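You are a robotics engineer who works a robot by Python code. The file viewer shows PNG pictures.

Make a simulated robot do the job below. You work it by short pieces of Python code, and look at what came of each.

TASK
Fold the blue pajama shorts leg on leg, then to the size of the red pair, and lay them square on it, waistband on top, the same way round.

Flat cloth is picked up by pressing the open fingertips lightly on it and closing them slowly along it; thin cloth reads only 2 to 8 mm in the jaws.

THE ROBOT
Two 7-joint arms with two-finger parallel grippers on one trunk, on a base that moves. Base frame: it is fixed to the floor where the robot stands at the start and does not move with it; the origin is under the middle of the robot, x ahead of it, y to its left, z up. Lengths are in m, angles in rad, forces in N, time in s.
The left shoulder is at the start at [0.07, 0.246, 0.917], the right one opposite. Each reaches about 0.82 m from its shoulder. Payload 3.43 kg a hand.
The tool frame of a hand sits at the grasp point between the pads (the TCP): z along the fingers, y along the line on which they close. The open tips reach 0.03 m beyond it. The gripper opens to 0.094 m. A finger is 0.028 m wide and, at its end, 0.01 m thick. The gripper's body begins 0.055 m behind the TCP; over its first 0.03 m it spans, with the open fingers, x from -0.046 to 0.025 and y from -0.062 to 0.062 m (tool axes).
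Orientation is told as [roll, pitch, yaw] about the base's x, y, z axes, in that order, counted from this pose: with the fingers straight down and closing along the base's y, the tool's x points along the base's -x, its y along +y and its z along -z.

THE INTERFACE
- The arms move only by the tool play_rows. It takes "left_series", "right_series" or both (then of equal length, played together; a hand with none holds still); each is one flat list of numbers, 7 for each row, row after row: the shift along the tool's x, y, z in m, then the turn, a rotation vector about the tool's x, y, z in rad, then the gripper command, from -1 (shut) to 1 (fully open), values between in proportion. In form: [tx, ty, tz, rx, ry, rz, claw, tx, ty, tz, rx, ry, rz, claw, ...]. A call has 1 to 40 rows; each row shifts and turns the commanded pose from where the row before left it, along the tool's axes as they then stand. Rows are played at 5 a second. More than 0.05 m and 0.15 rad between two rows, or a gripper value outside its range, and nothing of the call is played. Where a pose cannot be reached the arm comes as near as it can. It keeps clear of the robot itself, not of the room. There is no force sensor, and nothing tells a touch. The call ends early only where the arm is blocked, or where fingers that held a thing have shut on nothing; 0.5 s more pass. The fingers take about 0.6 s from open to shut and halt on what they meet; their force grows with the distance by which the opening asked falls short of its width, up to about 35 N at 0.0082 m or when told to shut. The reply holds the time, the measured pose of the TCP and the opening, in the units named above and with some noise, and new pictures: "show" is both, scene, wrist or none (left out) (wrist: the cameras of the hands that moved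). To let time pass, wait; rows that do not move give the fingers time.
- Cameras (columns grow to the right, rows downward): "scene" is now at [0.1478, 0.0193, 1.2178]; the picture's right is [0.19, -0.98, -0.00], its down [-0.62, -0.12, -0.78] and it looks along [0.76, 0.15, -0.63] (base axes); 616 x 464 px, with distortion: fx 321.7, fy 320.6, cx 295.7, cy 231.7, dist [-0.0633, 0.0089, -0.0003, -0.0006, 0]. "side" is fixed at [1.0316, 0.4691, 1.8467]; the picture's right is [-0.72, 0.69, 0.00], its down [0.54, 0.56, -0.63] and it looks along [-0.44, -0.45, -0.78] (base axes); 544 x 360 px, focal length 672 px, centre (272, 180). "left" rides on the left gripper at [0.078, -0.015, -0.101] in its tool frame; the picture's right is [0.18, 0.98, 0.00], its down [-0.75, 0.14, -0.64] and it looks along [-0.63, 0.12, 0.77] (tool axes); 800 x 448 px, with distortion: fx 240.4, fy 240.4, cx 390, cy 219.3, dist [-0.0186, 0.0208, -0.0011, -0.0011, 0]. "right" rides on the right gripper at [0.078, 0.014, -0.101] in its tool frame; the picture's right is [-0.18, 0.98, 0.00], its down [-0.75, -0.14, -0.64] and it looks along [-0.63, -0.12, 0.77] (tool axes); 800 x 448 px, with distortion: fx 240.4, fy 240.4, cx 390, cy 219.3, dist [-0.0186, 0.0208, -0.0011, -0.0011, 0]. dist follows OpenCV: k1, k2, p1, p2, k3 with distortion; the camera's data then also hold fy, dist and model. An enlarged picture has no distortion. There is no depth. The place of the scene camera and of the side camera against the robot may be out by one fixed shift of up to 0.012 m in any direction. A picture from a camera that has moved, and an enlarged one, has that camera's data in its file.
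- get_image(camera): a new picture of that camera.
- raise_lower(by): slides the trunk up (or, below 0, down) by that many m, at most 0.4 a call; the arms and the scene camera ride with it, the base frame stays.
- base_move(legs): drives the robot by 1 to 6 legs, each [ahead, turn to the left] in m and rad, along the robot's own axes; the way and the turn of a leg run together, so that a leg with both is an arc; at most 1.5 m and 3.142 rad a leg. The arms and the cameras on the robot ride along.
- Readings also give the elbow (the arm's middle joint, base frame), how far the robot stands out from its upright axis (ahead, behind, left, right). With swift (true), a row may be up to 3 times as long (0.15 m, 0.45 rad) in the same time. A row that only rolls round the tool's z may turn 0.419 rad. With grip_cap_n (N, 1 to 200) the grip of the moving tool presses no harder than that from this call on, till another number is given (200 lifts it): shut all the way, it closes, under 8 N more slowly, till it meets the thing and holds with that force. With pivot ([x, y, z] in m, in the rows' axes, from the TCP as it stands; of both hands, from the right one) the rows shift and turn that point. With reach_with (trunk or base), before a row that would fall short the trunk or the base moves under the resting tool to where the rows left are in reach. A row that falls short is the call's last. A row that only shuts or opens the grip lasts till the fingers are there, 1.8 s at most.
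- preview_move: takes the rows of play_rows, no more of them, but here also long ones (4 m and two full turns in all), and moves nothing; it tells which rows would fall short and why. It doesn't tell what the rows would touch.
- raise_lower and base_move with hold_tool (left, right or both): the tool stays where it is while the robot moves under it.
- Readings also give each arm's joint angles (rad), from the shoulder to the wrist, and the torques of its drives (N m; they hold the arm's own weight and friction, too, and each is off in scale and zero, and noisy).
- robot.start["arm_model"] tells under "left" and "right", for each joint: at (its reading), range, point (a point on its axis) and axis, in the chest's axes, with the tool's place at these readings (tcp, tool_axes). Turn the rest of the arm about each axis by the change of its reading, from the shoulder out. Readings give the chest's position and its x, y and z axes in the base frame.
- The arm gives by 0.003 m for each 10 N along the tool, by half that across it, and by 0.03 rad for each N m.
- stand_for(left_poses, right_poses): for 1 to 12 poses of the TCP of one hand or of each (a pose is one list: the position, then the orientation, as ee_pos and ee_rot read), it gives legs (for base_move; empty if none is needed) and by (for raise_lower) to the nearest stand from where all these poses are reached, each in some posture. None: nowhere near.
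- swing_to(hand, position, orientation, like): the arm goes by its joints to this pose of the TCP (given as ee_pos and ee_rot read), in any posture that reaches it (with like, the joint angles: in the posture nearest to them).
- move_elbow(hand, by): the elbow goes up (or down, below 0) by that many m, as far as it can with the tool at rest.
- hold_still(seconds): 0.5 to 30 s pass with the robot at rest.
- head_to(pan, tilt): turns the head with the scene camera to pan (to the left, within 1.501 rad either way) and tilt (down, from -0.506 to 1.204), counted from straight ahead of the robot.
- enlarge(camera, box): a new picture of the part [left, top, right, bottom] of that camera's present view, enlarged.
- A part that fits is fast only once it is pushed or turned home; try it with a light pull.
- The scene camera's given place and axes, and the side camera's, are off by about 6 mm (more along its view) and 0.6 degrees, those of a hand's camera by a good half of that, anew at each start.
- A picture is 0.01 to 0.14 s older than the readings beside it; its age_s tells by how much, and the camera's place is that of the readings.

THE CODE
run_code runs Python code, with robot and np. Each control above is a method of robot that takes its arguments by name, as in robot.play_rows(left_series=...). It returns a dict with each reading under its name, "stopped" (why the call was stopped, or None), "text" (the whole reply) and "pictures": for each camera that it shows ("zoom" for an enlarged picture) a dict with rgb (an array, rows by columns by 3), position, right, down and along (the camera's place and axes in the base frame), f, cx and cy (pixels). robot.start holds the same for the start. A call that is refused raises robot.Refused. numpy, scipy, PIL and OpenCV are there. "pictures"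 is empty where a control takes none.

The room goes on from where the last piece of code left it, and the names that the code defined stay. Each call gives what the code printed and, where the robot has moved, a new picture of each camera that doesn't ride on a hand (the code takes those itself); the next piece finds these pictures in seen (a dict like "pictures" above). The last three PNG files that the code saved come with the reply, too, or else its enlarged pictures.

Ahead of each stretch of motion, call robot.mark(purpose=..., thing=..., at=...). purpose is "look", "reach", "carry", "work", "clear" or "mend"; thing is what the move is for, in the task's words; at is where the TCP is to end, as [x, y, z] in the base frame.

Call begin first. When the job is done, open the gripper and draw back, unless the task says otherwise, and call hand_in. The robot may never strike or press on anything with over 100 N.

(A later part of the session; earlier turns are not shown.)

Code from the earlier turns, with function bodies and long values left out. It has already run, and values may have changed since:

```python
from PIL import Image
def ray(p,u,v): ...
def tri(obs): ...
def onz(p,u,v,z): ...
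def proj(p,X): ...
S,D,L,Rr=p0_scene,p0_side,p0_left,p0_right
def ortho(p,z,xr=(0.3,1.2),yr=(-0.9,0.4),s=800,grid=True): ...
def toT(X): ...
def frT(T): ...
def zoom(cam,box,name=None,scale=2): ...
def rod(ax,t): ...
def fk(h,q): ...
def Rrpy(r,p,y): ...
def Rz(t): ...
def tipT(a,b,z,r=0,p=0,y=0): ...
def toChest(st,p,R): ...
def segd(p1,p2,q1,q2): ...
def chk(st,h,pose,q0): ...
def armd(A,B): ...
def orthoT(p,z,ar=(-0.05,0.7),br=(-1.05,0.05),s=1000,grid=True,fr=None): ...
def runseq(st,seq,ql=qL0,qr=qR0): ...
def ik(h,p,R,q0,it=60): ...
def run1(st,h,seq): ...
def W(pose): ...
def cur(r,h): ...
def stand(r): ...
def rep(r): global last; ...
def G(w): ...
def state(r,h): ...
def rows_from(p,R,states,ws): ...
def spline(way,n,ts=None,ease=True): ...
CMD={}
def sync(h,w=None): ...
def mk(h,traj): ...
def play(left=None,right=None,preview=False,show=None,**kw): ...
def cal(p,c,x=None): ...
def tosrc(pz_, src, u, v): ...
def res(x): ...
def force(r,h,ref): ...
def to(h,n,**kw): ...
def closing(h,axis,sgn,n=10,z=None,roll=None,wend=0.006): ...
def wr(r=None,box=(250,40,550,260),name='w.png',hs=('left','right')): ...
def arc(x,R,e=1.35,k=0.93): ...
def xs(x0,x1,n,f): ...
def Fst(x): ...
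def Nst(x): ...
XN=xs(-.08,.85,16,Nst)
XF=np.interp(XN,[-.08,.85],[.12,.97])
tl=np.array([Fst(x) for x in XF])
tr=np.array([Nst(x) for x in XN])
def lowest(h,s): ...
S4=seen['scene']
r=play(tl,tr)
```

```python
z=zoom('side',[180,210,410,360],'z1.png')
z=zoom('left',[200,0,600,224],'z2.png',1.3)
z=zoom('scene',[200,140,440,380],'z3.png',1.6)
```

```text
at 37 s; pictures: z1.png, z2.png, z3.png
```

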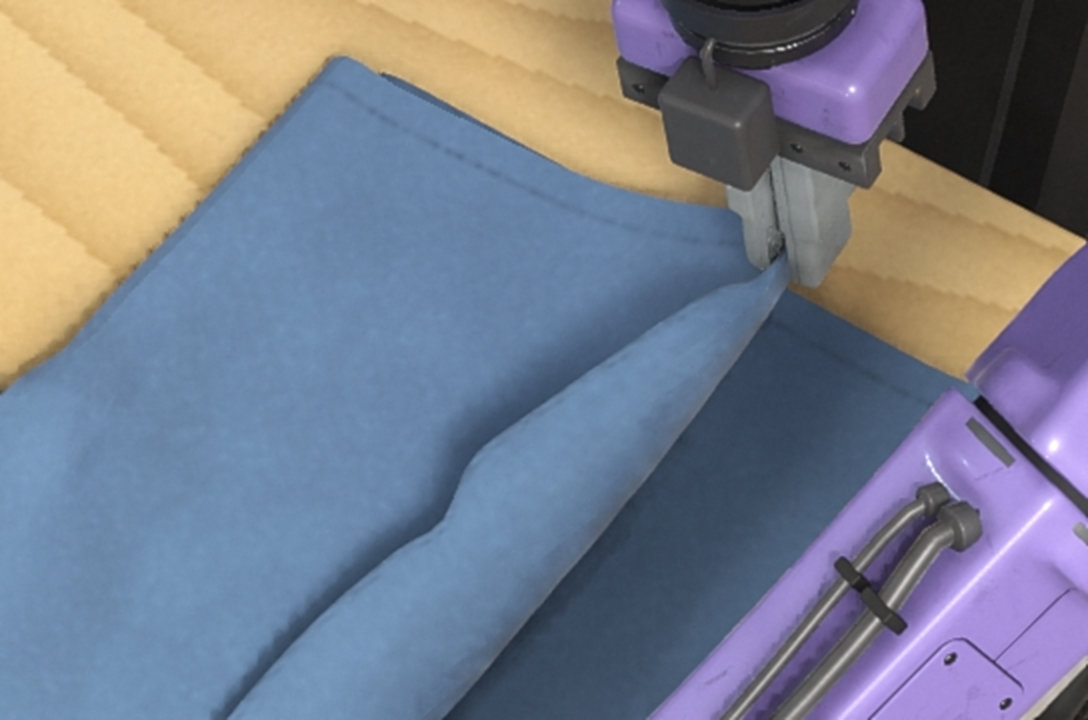

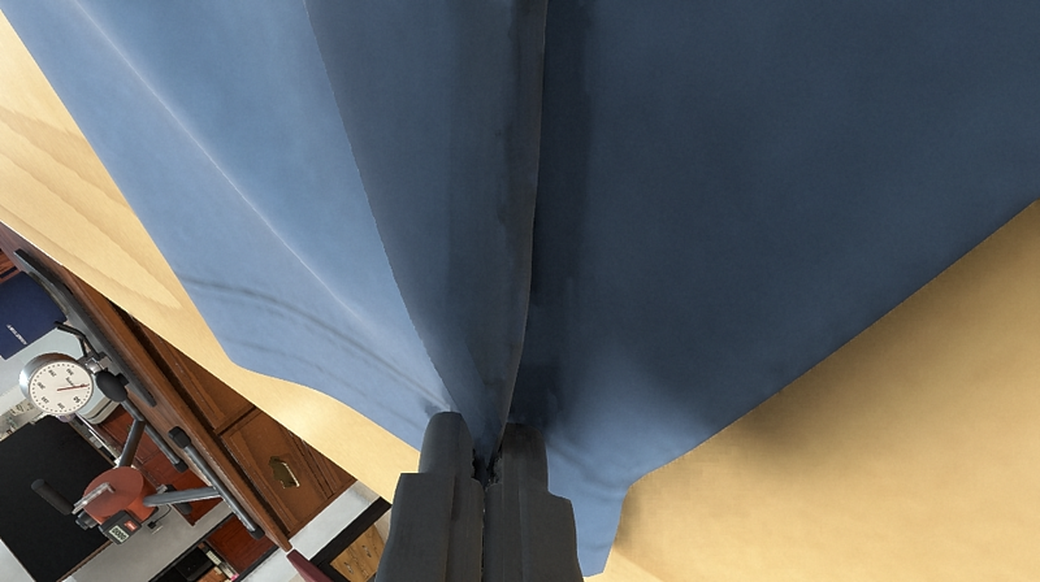

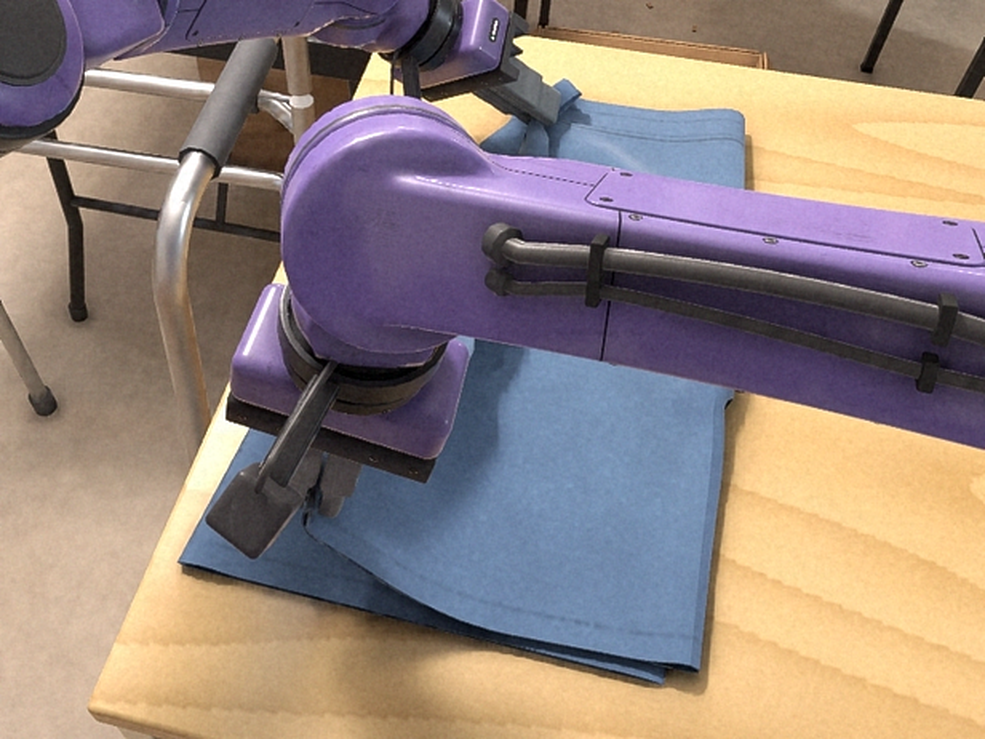

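```python
for roll,pitch in[(0,0),(-10,0),(-20,0),(-20,15),(-30,20)]:
    t=spline([CMD['right'],[.11,-.055,.816,roll,pitch,0,0]],8)
    print(roll,pitch);play(right=t,preview=True)
ql=np.array(last['left_joint angles']);qr=np.array(last['right_joint angles'])
for hd in(15,25,35,45):
    run1((-.252,-.218,hd,1.047),'right',[tipT(.112,-.085,.86,10),tipT(.11,-.055,.816,-40),tipT(.11,.0,.87,-40),tipT(.55,-.235,.805,0,0,90)])
```

```text
0 0
right n 8 max step 0.013 rot 0.032
right hand would fall short: row 8 (row 8: joint 2 at its end (1 is at the shoulder); short by 0.008 m and 0.017 rad; no clear posture reaches the last pose from here; it does with the tool turned by [0.14, 0.227, 0.0] rad about the base axes; with reach_with the robot looks for a place from which the rows are in reach)
-10 0
right n 8 max step 0.014 rot 0.060
right hand would fall short: row 5, 6, 7, 8 (row 5: the arm would meet the robot's body; short by 0.012 m and 0.052 rad; no clear posture reaches the last pose from here; it does with the tool turned by [0.262, 0.052, 0.0] rad about the base axes; with reach_with the robot looks for a place from which the rows are in reach)
-20 0
right n 8 max step 0.014 rot 0.087
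right hand would fall short: row 4, 5, 6, 7, 8 (row 4: the arm would meet the robot's body; short by 0.01 m and 0.052 rad; no clear posture reaches the last pose from here; it does with the tool turned by [0.506, 0.122, 0.0] rad about the base axes; with reach_with the robot looks for a place from which the rows are in reach)
-20 15
right n 8 max step 0.014 rot 0.097
right hand would fall short: row 4, 5, 6, 7, 8 (row 4: the arm would meet the robot's body; short by 0.011 m and 0.07 rad; no clear posture reaches the last pose from here; with reach_with the robot looks for a place from which the rows are in reach)
-30 20
right n 8 max step 0.015 rot 0.128
right hand would fall short: row 3, 4, 5, 6, 7, 8 (row 3: the arm would meet the robot's body; short by 0.003 m and 0.035 rad; no clear posture reaches the last pose from here; with reach_with the robot looks for a place from which the rows are in reach)
(-0.252, -0.218, 15, 1.047) right
  0.000 0.392 [ 2.1   0.34  1.19  1.99 -0.86 -1.24  2.09] wrist [ 0.38 -0.    0.03] elb [ 0.32 -0.32  0.13]
  0.004 0.576 [ 1.61 -0.35  1.32  1.04 -0.11 -2.81  2.88] wrist [ 0.43  0.2  -0.06] elb [ 0.33 -0.12  0.  ]
  0.050 0.624 [ 1.73 -0.35  1.39  1.04 -0.04 -2.81  2.88] wrist [0.43 0.2  0.  ] elb [ 0.33 -0.12  0.04]
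  0.063 0.701 [ 1.57  0.07  1.24  0.2  -0.75 -1.67 -0.68] wrist [ 0.7  -0.23 -0.02] elb [ 0.36 -0.24 -0.01]
(-0.252, -0.218, 25, 1.047) right
  0.000 0.350 [ 2.14  0.57  1.13  2.15 -0.92 -1.26  2.23] wrist [ 0.37 -0.07  0.03] elb [ 0.29 -0.38  0.13]
  0.000 0.538 [ 1.95 -0.25  0.94  1.27 -0.1  -2.18  2.41] wrist [ 0.46  0.12 -0.06] elb [ 0.33 -0.15  0.09]
  0.002 0.586 [ 1.83 -0.35  1.16  0.93  0.16 -2.75  2.8 ] wrist [ 0.48  0.17 -0.01] elb [ 0.33 -0.12  0.06]
  0.027 0.659 [ 1.59  0.26  1.01  0.2  -0.5  -1.73 -0.69] wrist [ 0.69 -0.35 -0.02] elb [ 0.36 -0.3  -0.01]
(-0.252, -0.218, 35, 1.047) right
  0.000 0.307 [ 2.19  0.82  1.08  2.32 -0.97 -1.34  2.36] wrist [ 0.35 -0.13  0.03] elb [ 0.25 -0.44  0.11]
  0.000 0.498 [ 2.03 -0.04  0.86  1.5  -0.13 -2.04  2.43] wrist [ 0.47  0.04 -0.06] elb [ 0.34 -0.21  0.11]
  0.000 0.546 [ 2.08 -0.2   0.86  1.22  0.14 -2.28  2.45] wrist [ 0.5   0.09 -0.01] elb [ 0.32 -0.17  0.12]
  0.000 0.621 [ 1.7   0.58  0.9   0.48 -0.47 -1.69 -0.64] wrist [ 0.65 -0.47 -0.02] elb [ 0.32 -0.39  0.02]
(-0.252, -0.218, 45, 1.047) right
  0.004 0.262 [ 2.23  1.11  1.03  2.46 -0.99 -1.48  2.49] wrist [ 0.33 -0.19  0.03] elb [ 0.2  -0.49  0.08]
  0.000 0.455 [ 2.1   0.19  0.79  1.71 -0.18 -1.94  2.47] wrist [ 0.47 -0.04 -0.06] elb [ 0.33 -0.28  0.13]
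  0.000 0.504 [ 2.19  0.01  0.76  1.47  0.09 -2.11  2.42] wrist [ 0.51 -0.   -0.01] elb [ 0.32 -0.23  0.15]
  0.000 0.589 [ 1.89  1.01  0.88  0.89 -0.69 -1.63 -0.52] wrist [ 0.55 -0.58 -0.02] elb [ 0.24 -0.48  0.04]
at 37 s; pictures: scene, side
```

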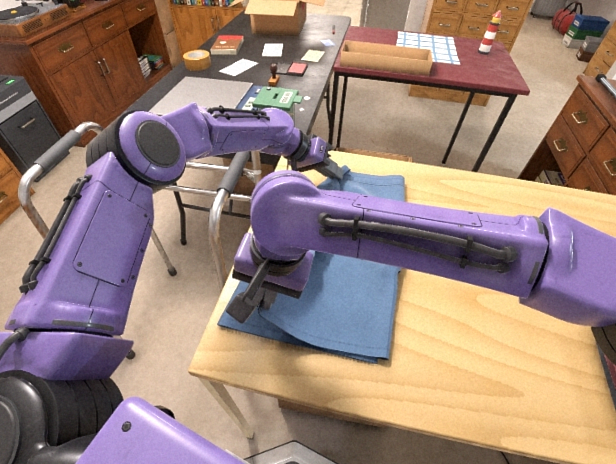

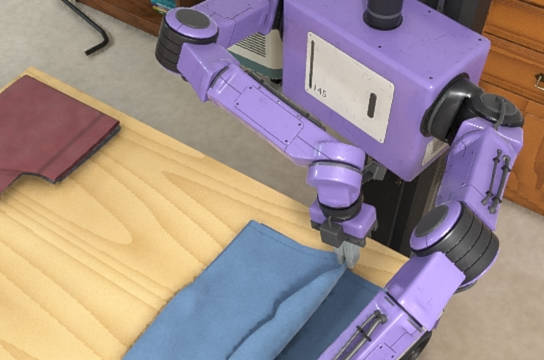

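```python
def opening(h,s0,w1,n,keep):  # keep=+1: finger on tool +y stays put, -1: the other
    out=[];R=tipT(*s0[:6])[1];w0=0.005
    for i in range(1,n+1):
        t=np.array(s0,float);w=w0+(w1-w0)*i/n;t[6]=w;t[:3]-=keep*R[:,1]*(w-w0)/2;out.append(t)
    return np.array(out)
a=to('left',4,b=-.160,z=.821,r=-44)
b=opening('left',a[-1],.04,3,+1)
e=b[-1].copy();e[1]+=.06;e[2]+=.012;f=e.copy();f[1]+=.02;f[2]+=.07;f[0]-=.03;f[3]=-30
c=spline([b[-1],e,f],9)
tl=np.vstack([a,b,c]);tr=to('right',4,a=.11,b=-.068,z=.845,r=5);tr=np.vstack([tr]+[tr[-1]]*(len(tl)-4))
print(lowest('left',a[-1]),lowest('left',b[-1]),lowest('left',e))
r=play(tl,tr,preview=True)
if 'every row' in r['text']:
    robot.mark(purpose='work',thing='blue pajama shorts, fold leg on leg',at=list(frT([.52,-.14,.84])))
    play(tl[:4],tr[:4])
    robot.mark(purpose='clear',thing='blue pajama shorts, waist corner',at=list(frT(f[:3])))
    play(tl[4:])
    z=zoom('side',[180,210,410,360],'z1.png');z=zoom('left',[100,0,700,336],'z2.png',1.3);z=zoom('scene',[200,140,440,380],'z3.png',1.6)
```

```text
[np.float64(0.8086), np.float64(0.8262), np.float64(0.846)] [np.float64(0.807), np.float64(0.8371), np.float64(0.8569)] [np.float64(0.819), np.float64(0.8491), np.float64(0.8689)]
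left n 16 max step 0.022 rot 0.070
right n 16 max step 0.015 rot 0.035
every row is in reach
t 38.9 stopped None stand [ -0.252  -0.218 -12.605   1.046]
left tip [ 0.5198 -0.1601  0.8213] rpy [-44.2 -26.3  -0. ] open 0.0047 q [1.855, 0.478, 0.524, 0.913, 0.531, -0.85, -0.347] tau [21.43, -1.36, 5.03, -4.99, 0.53, 0.37, 0.02] elb [0.15 0.06 1.1 ]
right tip [ 0.11   -0.0681  0.8449] rpy [ 5.2 -0.1  0.1] open 0.0065 q [1.876, -0.337, 1.4, 1.374, -0.771, -1.524, 1.871] tau [12.24, 2.94, 7.33, -2.6, 0.33, 0.15, -0.07] elb [ 0.03 -0.41  1.12]
t 42.0 stopped None stand [ -0.252  -0.218 -12.605   1.046]
left tip [ 0.4847 -0.0918  0.9141] rpy [-30.  -26.3  -0. ] open 0.04 q [2.36, 0.482, 0.195, 1.306, 0.333, -0.759, -0.106] tau [18.14, -5.57, 5.44, -6.12, 0.45, 0.24, -0.01] elb [0.1  0.09 1.21]
right tip [ 0.1101 -0.0678  0.8449] rpy [ 5.2 -0.1  0.1] open 0.0065 q [1.876, -0.337, 1.401, 1.374, -0.771, -1.524, 1.871] tau [12.22, 3.96, 7.23, -2.17, 0.19, 0.19, -0.04] elb [ 0.03 -0.41  1.12]
at 42 s; pictures: scene, side, z1.png, z2.png, z3.png
```

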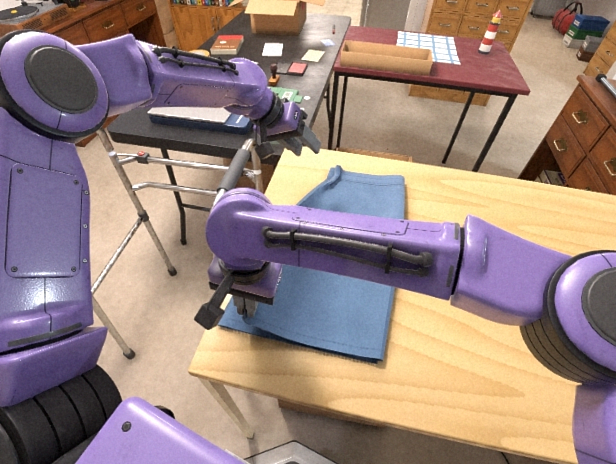

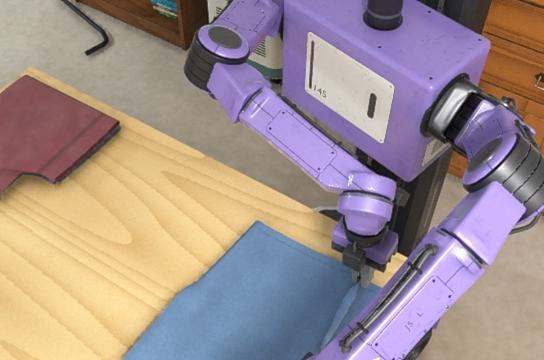

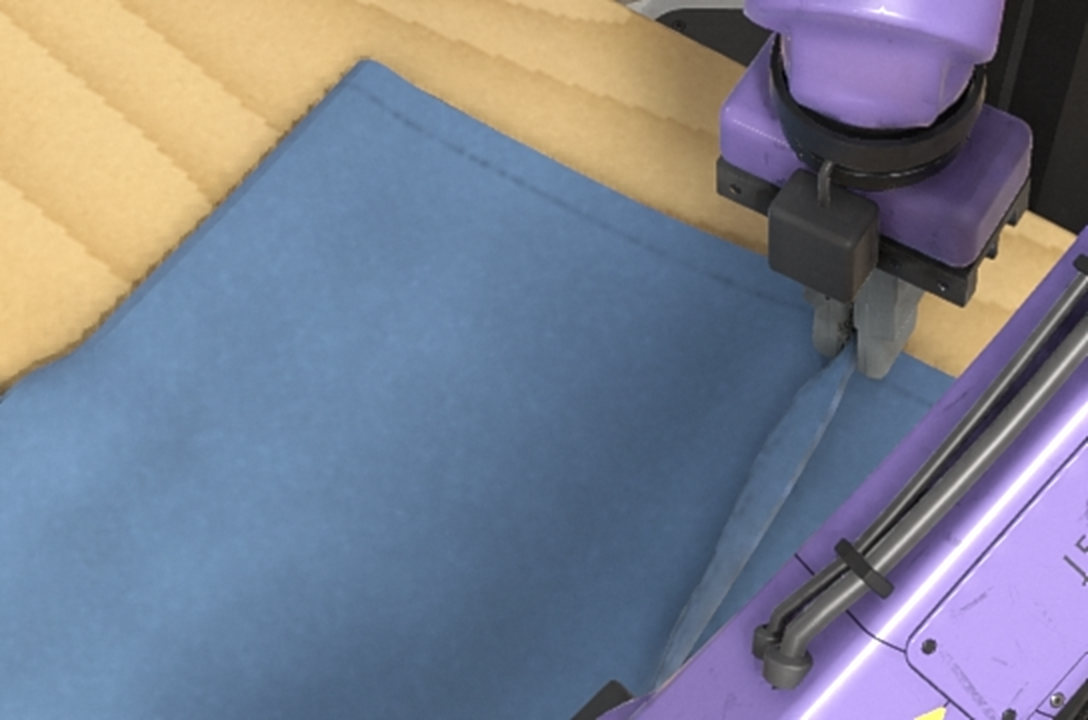

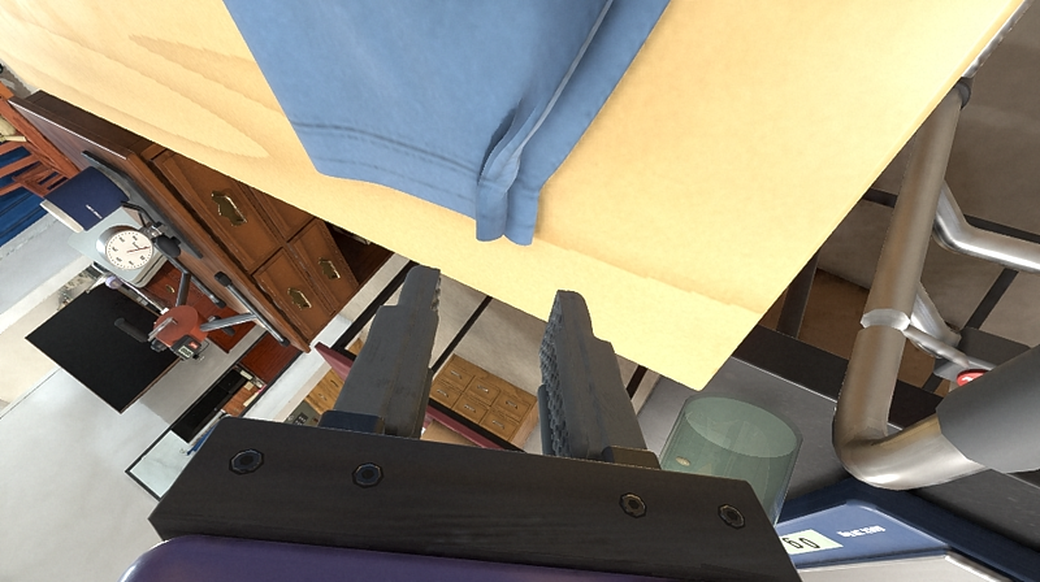

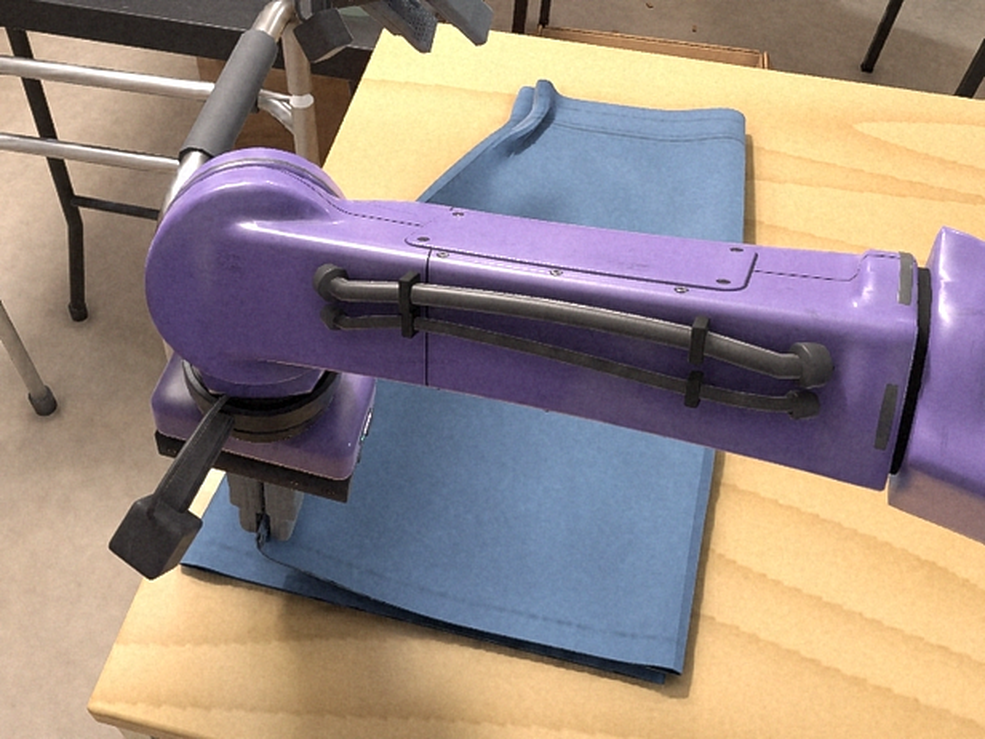

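```python
for o in ([(cal(S,'scene'),213,149),(cal(S4,'scene'),244,154),(cal(L,'left'),437,262)],[(cal(S,'scene'),205,178),(cal(S4,'scene'),226,188),(cal(L,'left'),441,212)],[(cal(S4,'scene'),40,166),(cal(L,'left'),728,192)]):
    X,e=tri(o);print(toT(X),e)
tl=spline([CMD['left'],[.40,-.03,1.04,-15,-12,15,.06],[.25,.10,1.10,0,0,55,.07]],10)
r=play(tl,preview=True)
```

```text
[0.5032 0.08   0.8613] [0.0023, 0.0054, 0.0042]
[0.3729 0.0782 0.8511] [0.001, 0.0019, 0.0015]
[0.3678 0.6185 0.8258] [0.001, 0.001]
left n 10 max step 0.046 rot 0.182
every row is in reach
at 42 s; pictures: scene, side
```

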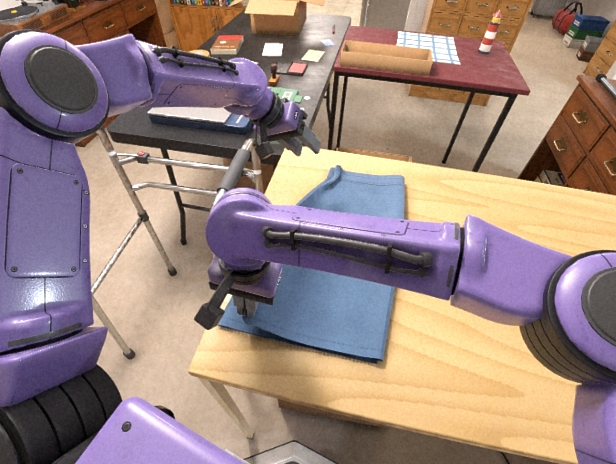

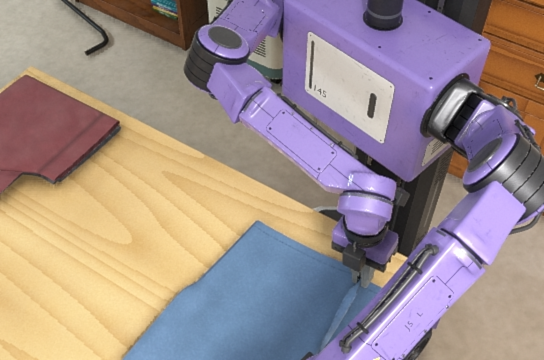

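```python
tl=spline([CMD['left'],[.40,-.03,1.0,-15,-12,15,.06],[.28,.08,1.04,0,0,45,.07]],12)
robot.mark(purpose='clear',thing='blue pajama shorts, waist corner',at=list(frT([.28,.08,1.07])))
r=play(tl)
robot.mark(purpose='work',thing='blue pajama shorts, fold leg on leg',at=list(last['right_ee_pos']))
r=robot.base_move(legs=[[0,0.98]],hold_tool='right');rep(r)
sync('left');sync('right')
r=robot.head_to(pan=-0.55,tilt=0.85)
```

```text
t 45.0 stopped None stand [ -0.252  -0.218 -12.605   1.046]
left tip [0.2796 0.08   1.0398] rpy [-0.   0.1 45.1] open 0.0698 q [2.948, 0.063, -0.408, 1.648, 0.473, -1.538, 1.04] tau [11.14, -5.17, -0.07, -7.06, 0.09, 0.01, -0.01] elb [-0.04  0.02  1.32]
right tip [ 0.1102 -0.068   0.8449] rpy [ 5.2 -0.1  0.1] open 0.0065 q [1.876, -0.337, 1.401, 1.374, -0.771, -1.524, 1.871] tau [12.14, 3.46, 7.27, -2.37, 0.22, 0.17, -0.04] elb [ 0.03 -0.41  1.12]
t 53.6 stopped None stand [-0.255 -0.222 43.831  1.046]
left tip [-0.2116  0.3906  1.0403] rpy [  0.1   0.2 101.8] open 0.0698 q [2.936, 0.044, -0.426, 1.641, 0.501, -1.545, 1.021] tau [11.12, -5.09, -0.79, -6.84, 0.09, 0.06, -0.05] elb [-0.33  0.08  1.32]
right tip [ 0.1085 -0.0639  0.8451] rpy [5.2 0.  0.9] open 0.0065 q [2.243, 0.883, 0.972, 2.344, -0.949, -1.393, 2.457] tau [10.09, -1.35, 5.71, -1.8, -0.01, 0.15, -0.08] elb [ 0.23 -0.38  1.16]
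at 55 s; pictures: scene, side
```

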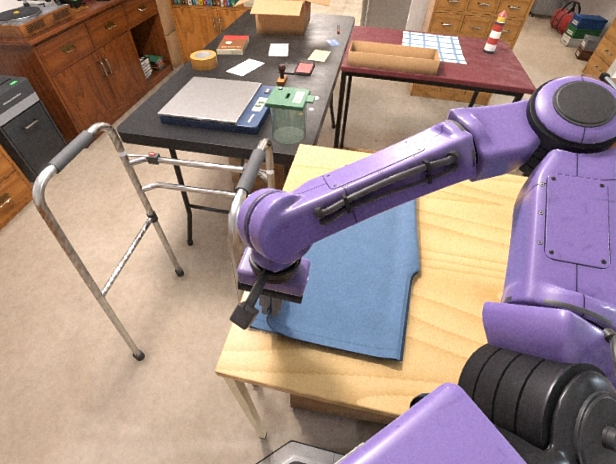

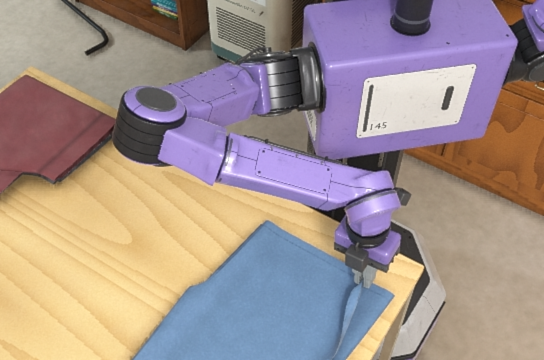

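```python
tr=spline([CMD['right'],[.108,-.056,.833,-22,0,0,0],[.108,-.049,.818,-45,0,0,0]],9)
print(lowest('right',tr[-1]))
r=play(right=tr,preview=True)
if 'every row' in r['text']:
    robot.mark(purpose='work',thing='blue pajama shorts, fold leg on leg',at=list(frT([.108,-.028,.84])))
    play(right=tr)
    z=zoom('side',[130,200,410,360],'z1.png');Image.fromarray(orthoT(cal(z,'side'),0.805,(0.02,0.42),(-0.38,0.03),2000)).save('o1.png')
    z=zoom('right',[100,0,700,336],'z2.png',1.3)
```

```text
[np.float64(0.8109), np.float64(0.8343), np.float64(0.8739)]
right n 9 max step 0.008 rot 0.126
every row is in reach
t 57.6 stopped None stand [-0.255 -0.222 43.831  1.046]
left tip [-0.2115  0.3906  1.0402] rpy [  0.1   0.2 101.7] open 0.0698 q [2.936, 0.044, -0.426, 1.641, 0.501, -1.545, 1.021] tau [10.95, -3.77, -0.18, -6.88, 0.07, 0.01, -0.06] elb [-0.33  0.08  1.32]
right tip [ 0.1077 -0.0486  0.8185] rpy [-45.    0.1   0. ] open 0.0065 q [2.051, 0.091, 0.792, 1.585, -0.058, -2.082, 2.508] tau [14.82, 1.69, 4.46, -3.27, 0.33, -0.39, -0.04] elb [ 0.16 -0.17  1.16]
at 58 s; pictures: scene, side, z1.png, o1.png, z2.png
```

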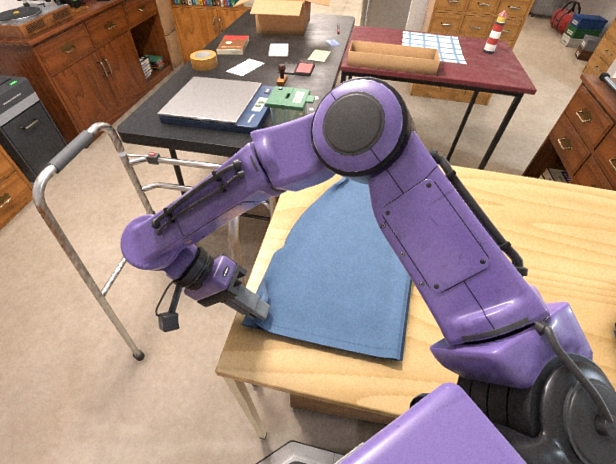

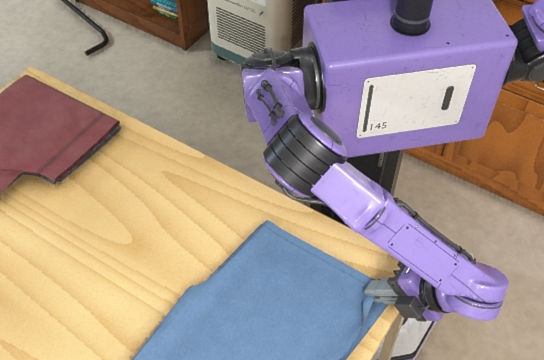

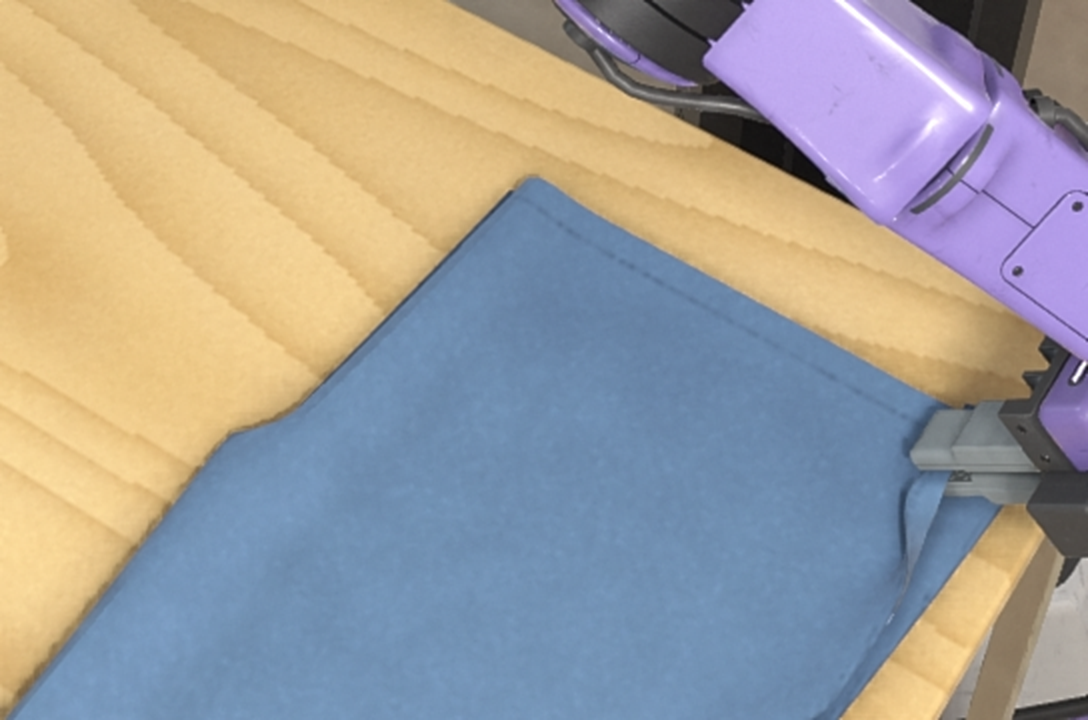

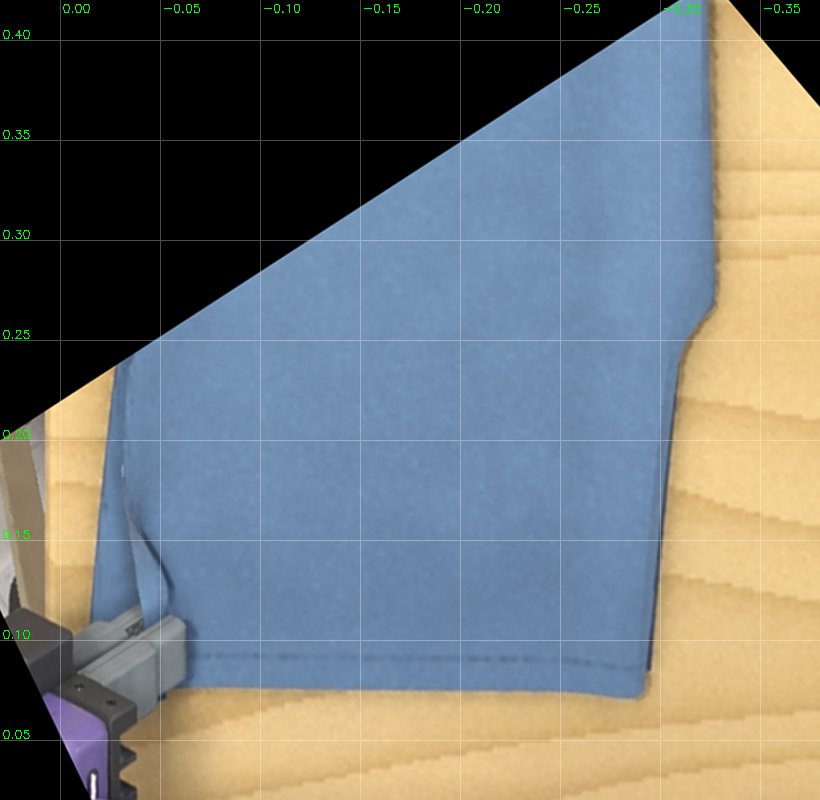

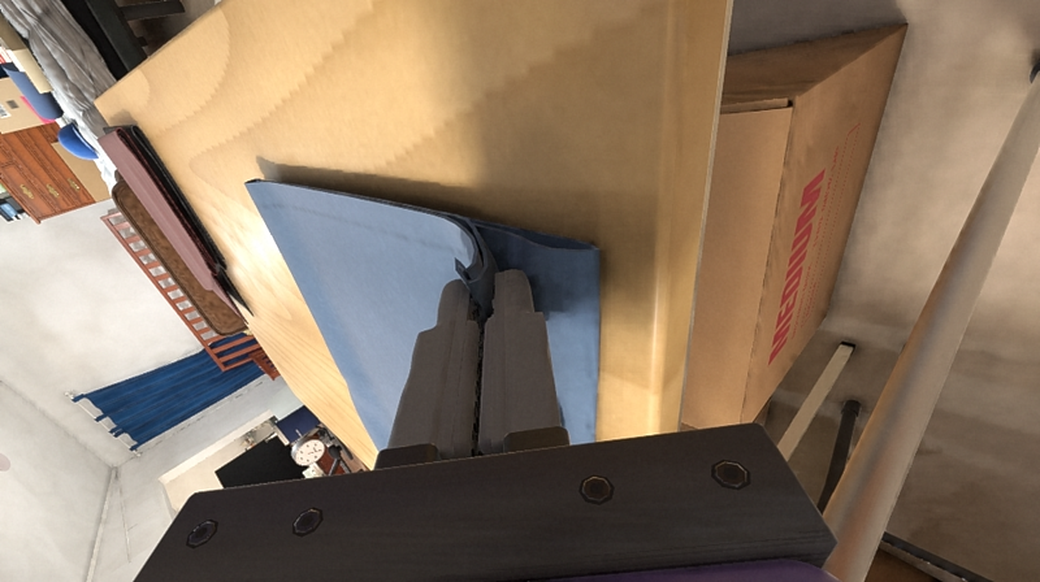

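```python
b=opening('right',CMD['right'],.03,3,+1)
def byfinger(a,bb,z,r,w,side,p=0,y=0):  # state with the inner tip edge of one finger at a,b,z
    R=tipT(0,0,0,r,p,y)[1];c=np.array([a,bb,z])-side*R[:,1]*w/2;return np.r_[c,r,p,y,w]
way=[b[-1],byfinger(.105,-.058,.822,-22,.03,-1),byfinger(.10,-.04,.8135,-4,.03,-1),byfinger(.10,-.008,.8125,-2,.03,-1),[.115,.02,.86,0,0,8,.04],[.20,-.02,.95,0,0,35,.05]]
c=spline(way,20,ts=[0,.2,.38,.55,.73,1])
tr=np.vstack([b,c]);print(min(lowest('right',s)[0] for s in tr))
r=play(right=tr,preview=True)
if 'every row' in r['text']:
    robot.mark(purpose='clear',thing='blue pajama shorts, hem corner',at=list(frT([.2,-.02,.98])))
    play(right=tr)
    z=zoom('side',[130,200,410,360],'z1.png')
    z=zoom('right',[0,0,800,448],'z2.png',1.3)
    z=zoom('scene',[200,140,440,380],'z3.png',1.6)
```

```text
0.8067
right n 23 max step 0.023 rot 0.122
every row is in reach
t 62.8 stopped None stand [-0.255 -0.222 43.831  1.046]
left tip [-0.2112  0.3907  1.04  ] rpy [  0.1   0.2 101.7] open 0.0698 q [2.936, 0.045, -0.426, 1.642, 0.501, -1.545, 1.021] tau [11.76, -4.87, -0.79, -6.85, 0.02, 0.09, -0.05] elb [-0.33  0.08  1.32]
right tip [ 0.2    -0.0203  0.9499] rpy [-0.1  0.3 35.2] open 0.0486 q [2.215, 0.792, 1.175, 1.866, -0.534, -1.859, 1.719] tau [13.67, -2.06, 6.77, -3.22, 0.18, 0.0, -0.01] elb [ 0.23 -0.35  1.17]
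at 63 s; pictures: scene, side, z1.png, z2.png, z3.png
```

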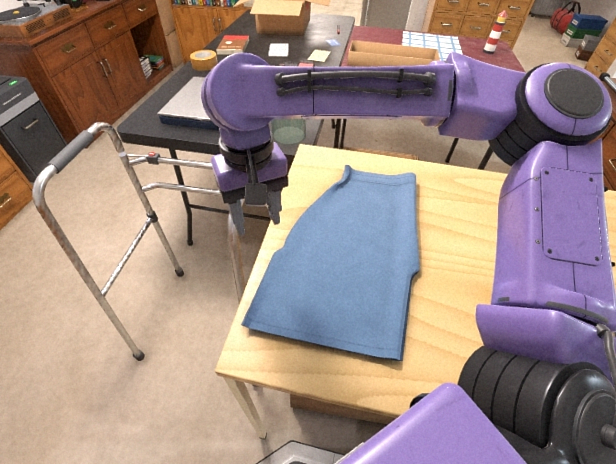

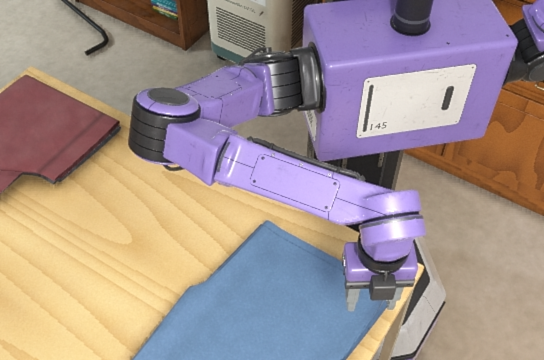

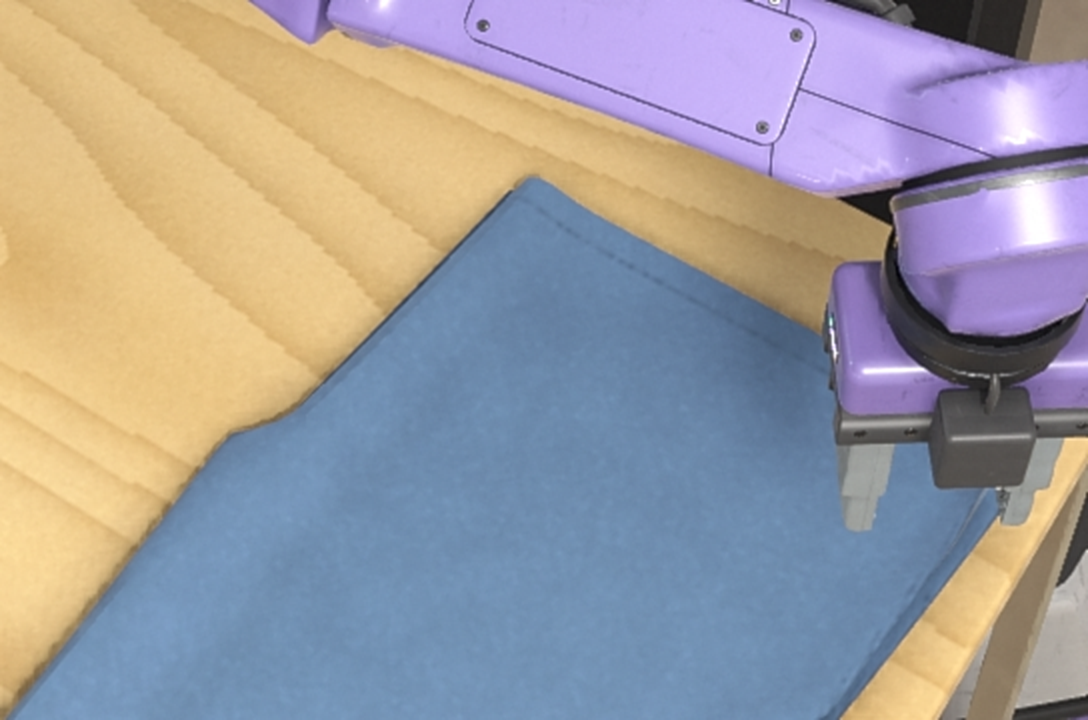

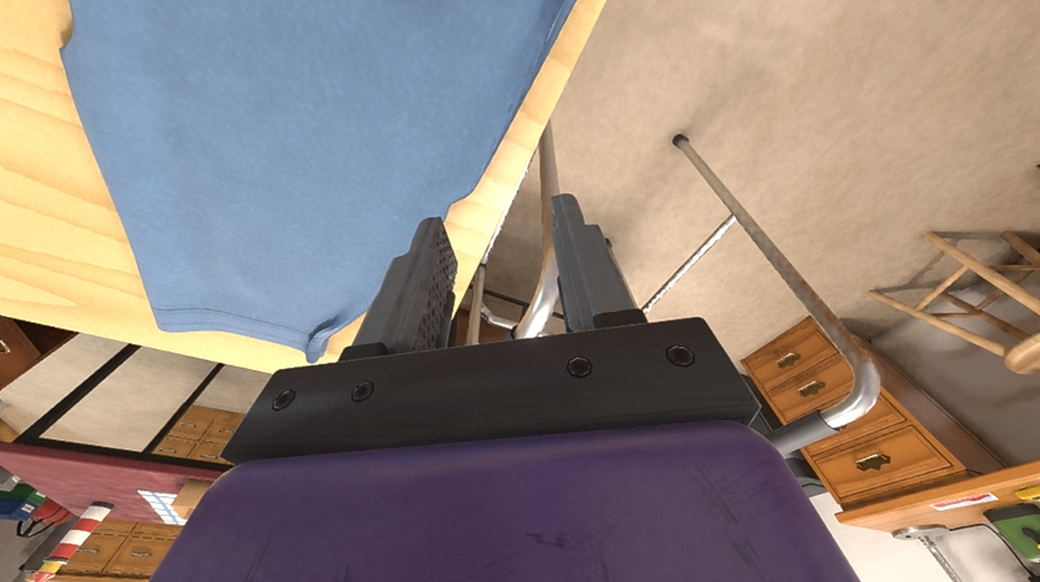

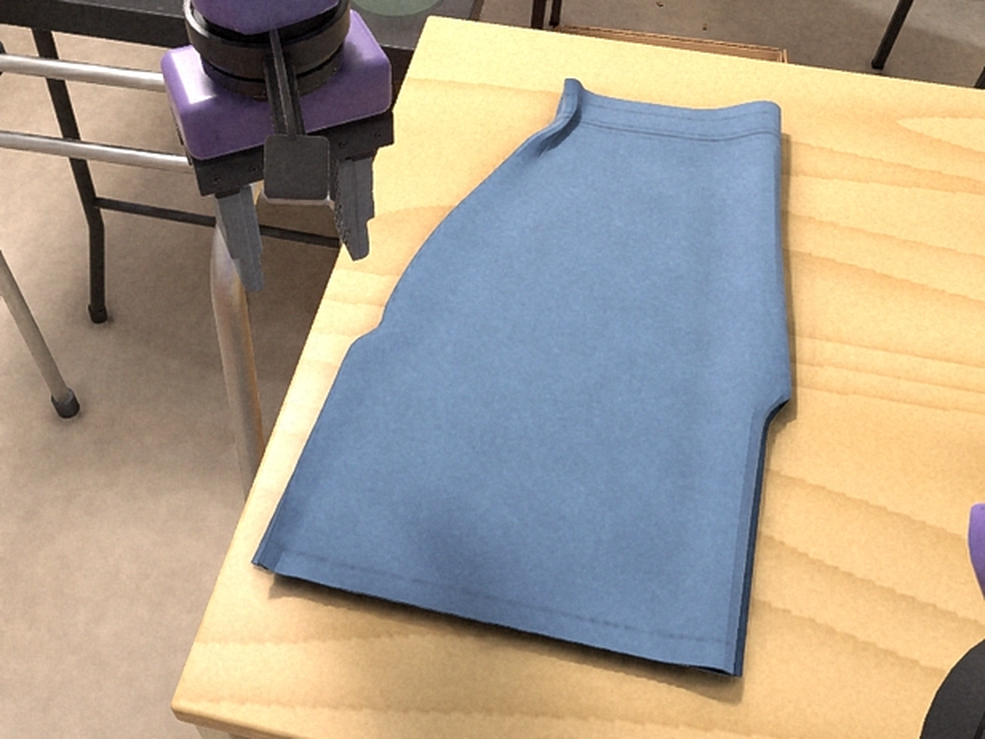

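```python
S5=robot.get_image(camera='scene')['pictures']['scene']
zs5=zoom('scene',[315,150,435,240],'z1.png')
zr5=zoom('right',[110,200,290,301],'z2.png',1.4)
Image.fromarray(orthoT(cal(z,'scene'),0.807,(0.02,0.66),(-0.38,0.03),1600)).save('o1.png')
```

```text
at 63 s; pictures: z1.png, z2.png, o1.png
```

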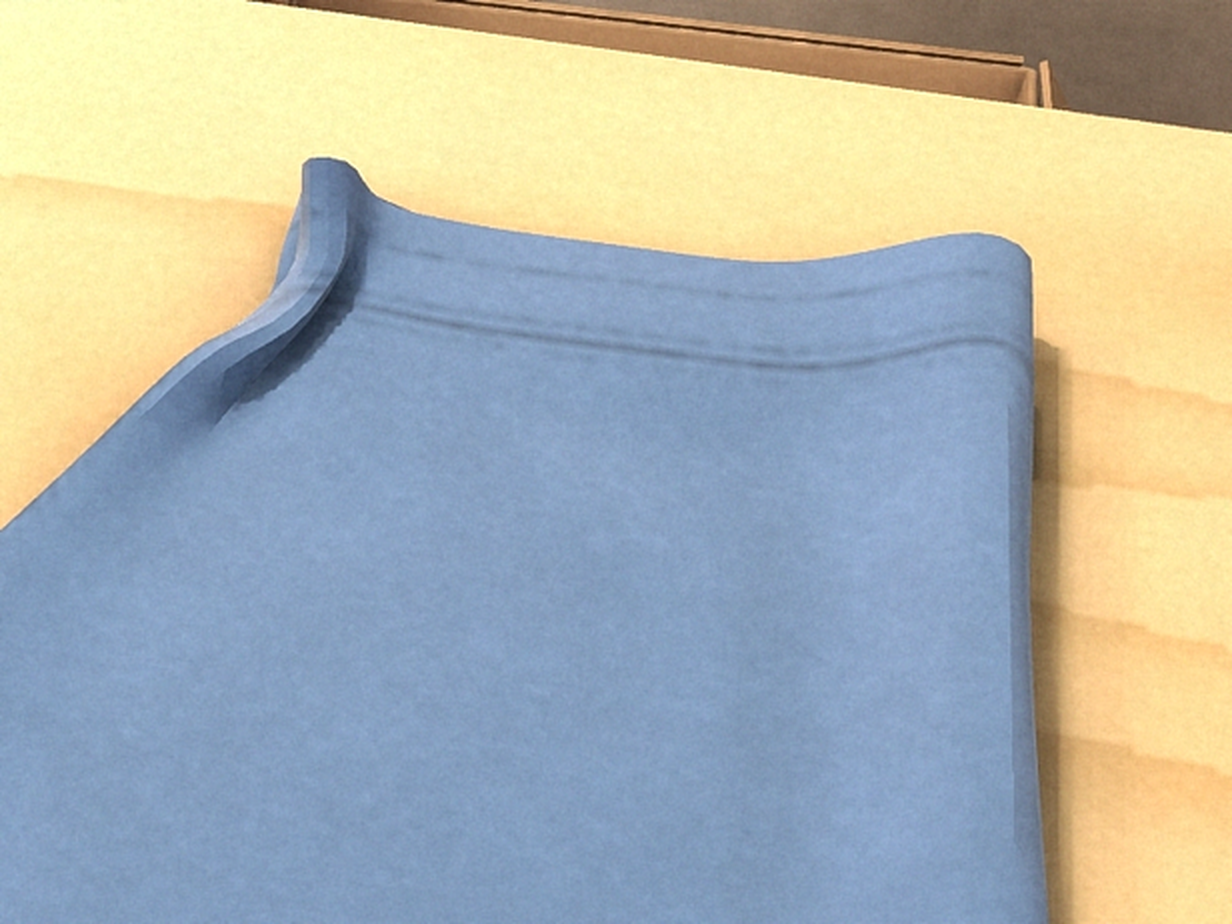

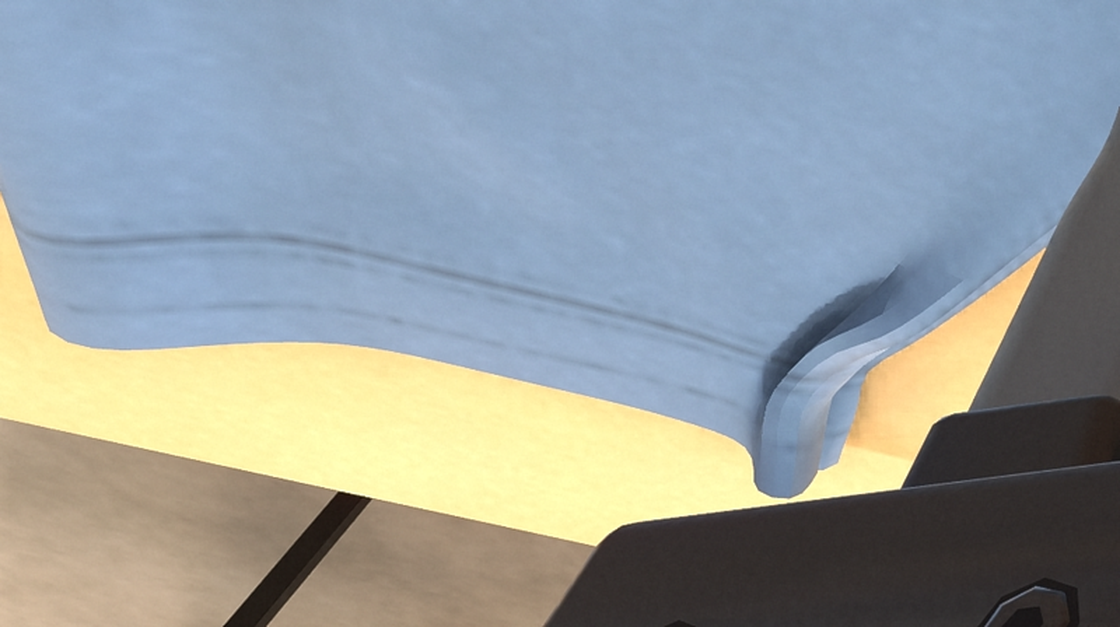

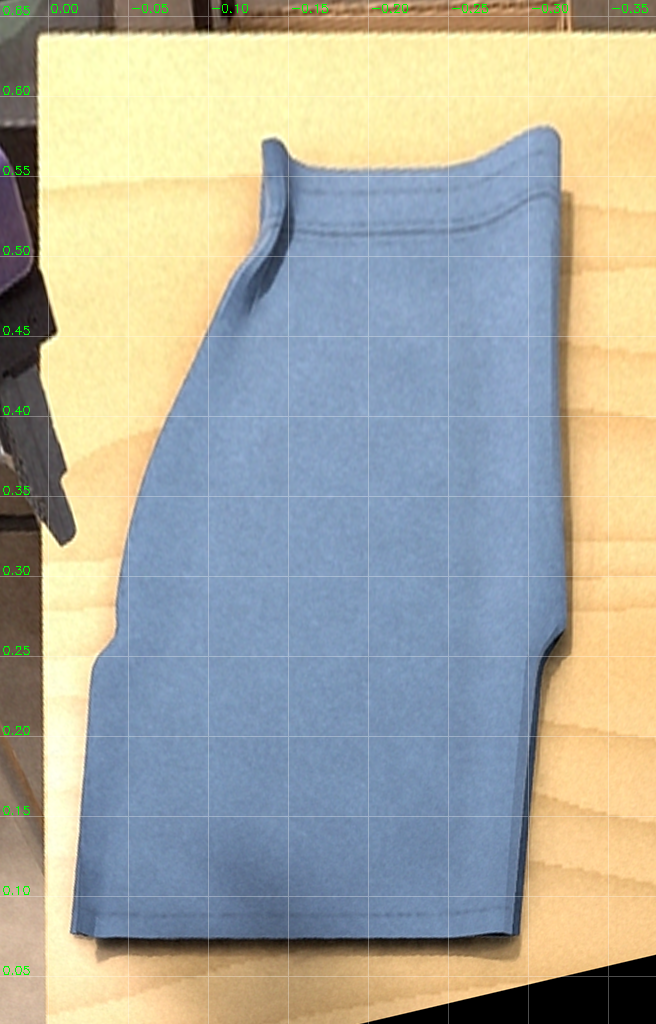

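```python
way=[CMD['right'],[.40,-.14,.90,0,0,70,.035],[.505,-.195,.835,0,0,88,.025],[.51,-.175,.818,0,0,90,.025],[.512,-.125,.818,0,0,90,.025],[.52,-.125,.845,1,0,90,.035],[.535,-.17,.86,3,0,90,.05],[.543,-.212,.85,6,0,90,.06]]
tr=spline(way,34,ts=[0,.2,.37,.46,.64,.74,.86,1])
r=play(right=tr,preview=True)
r2=play(right=np.vstack([tr,spline([tr[-1],[.545,-.212,.803,6,0,90,.06]],3)]),preview=True)
if 'every row' in r['text']:
    k=int(np.argmax(tr[:,1]*(tr[:,0]>.5)-(tr[:,0]<=.5)))+1
    robot.mark(purpose='work',thing='blue pajama shorts, smooth the waist corner on the way to the waistband',at=list(frT([.543,-.212,.88])))
    play(right=tr)
    z=zoom('right',[100,0,700,336],'z2.png',1.6);zr6=z
    Image.fromarray(orthoT(cal(z,'right'),0.807,(0.42,0.66),(-0.36,-0.08),3000)).save('o1.png')
    z=zoom('scene',[315,150,435,240],'z1.png',1.5)
```

```text
right n 34 max step 0.033 rot 0.078
every row is in reach
right n 37 max step 0.033 rot 0.078
every row is in reach
t 69.9 stopped None stand [-0.255 -0.222 43.831  1.046]
left tip [-0.211   0.3905  1.0402] rpy [  0.1   0.2 101.7] open 0.0698 q [2.936, 0.044, -0.426, 1.642, 0.501, -1.543, 1.021] tau [11.1, -4.69, 0.06, -6.62, 0.01, -0.01, -0.04] elb [-0.33  0.08  1.32]
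right tip [ 0.5425 -0.2119  0.8496] rpy [ 6.   0.1 90.1] open 0.0598 q [1.714, 0.866, 1.302, 0.618, -0.665, -2.021, -0.391] tau [16.57, -1.32, 3.94, -0.94, 0.05, 0.06, -0.05] elb [ 0.26 -0.35  1.07]
at 70 s; pictures: scene, side, z2.png, o1.png, z1.png
```

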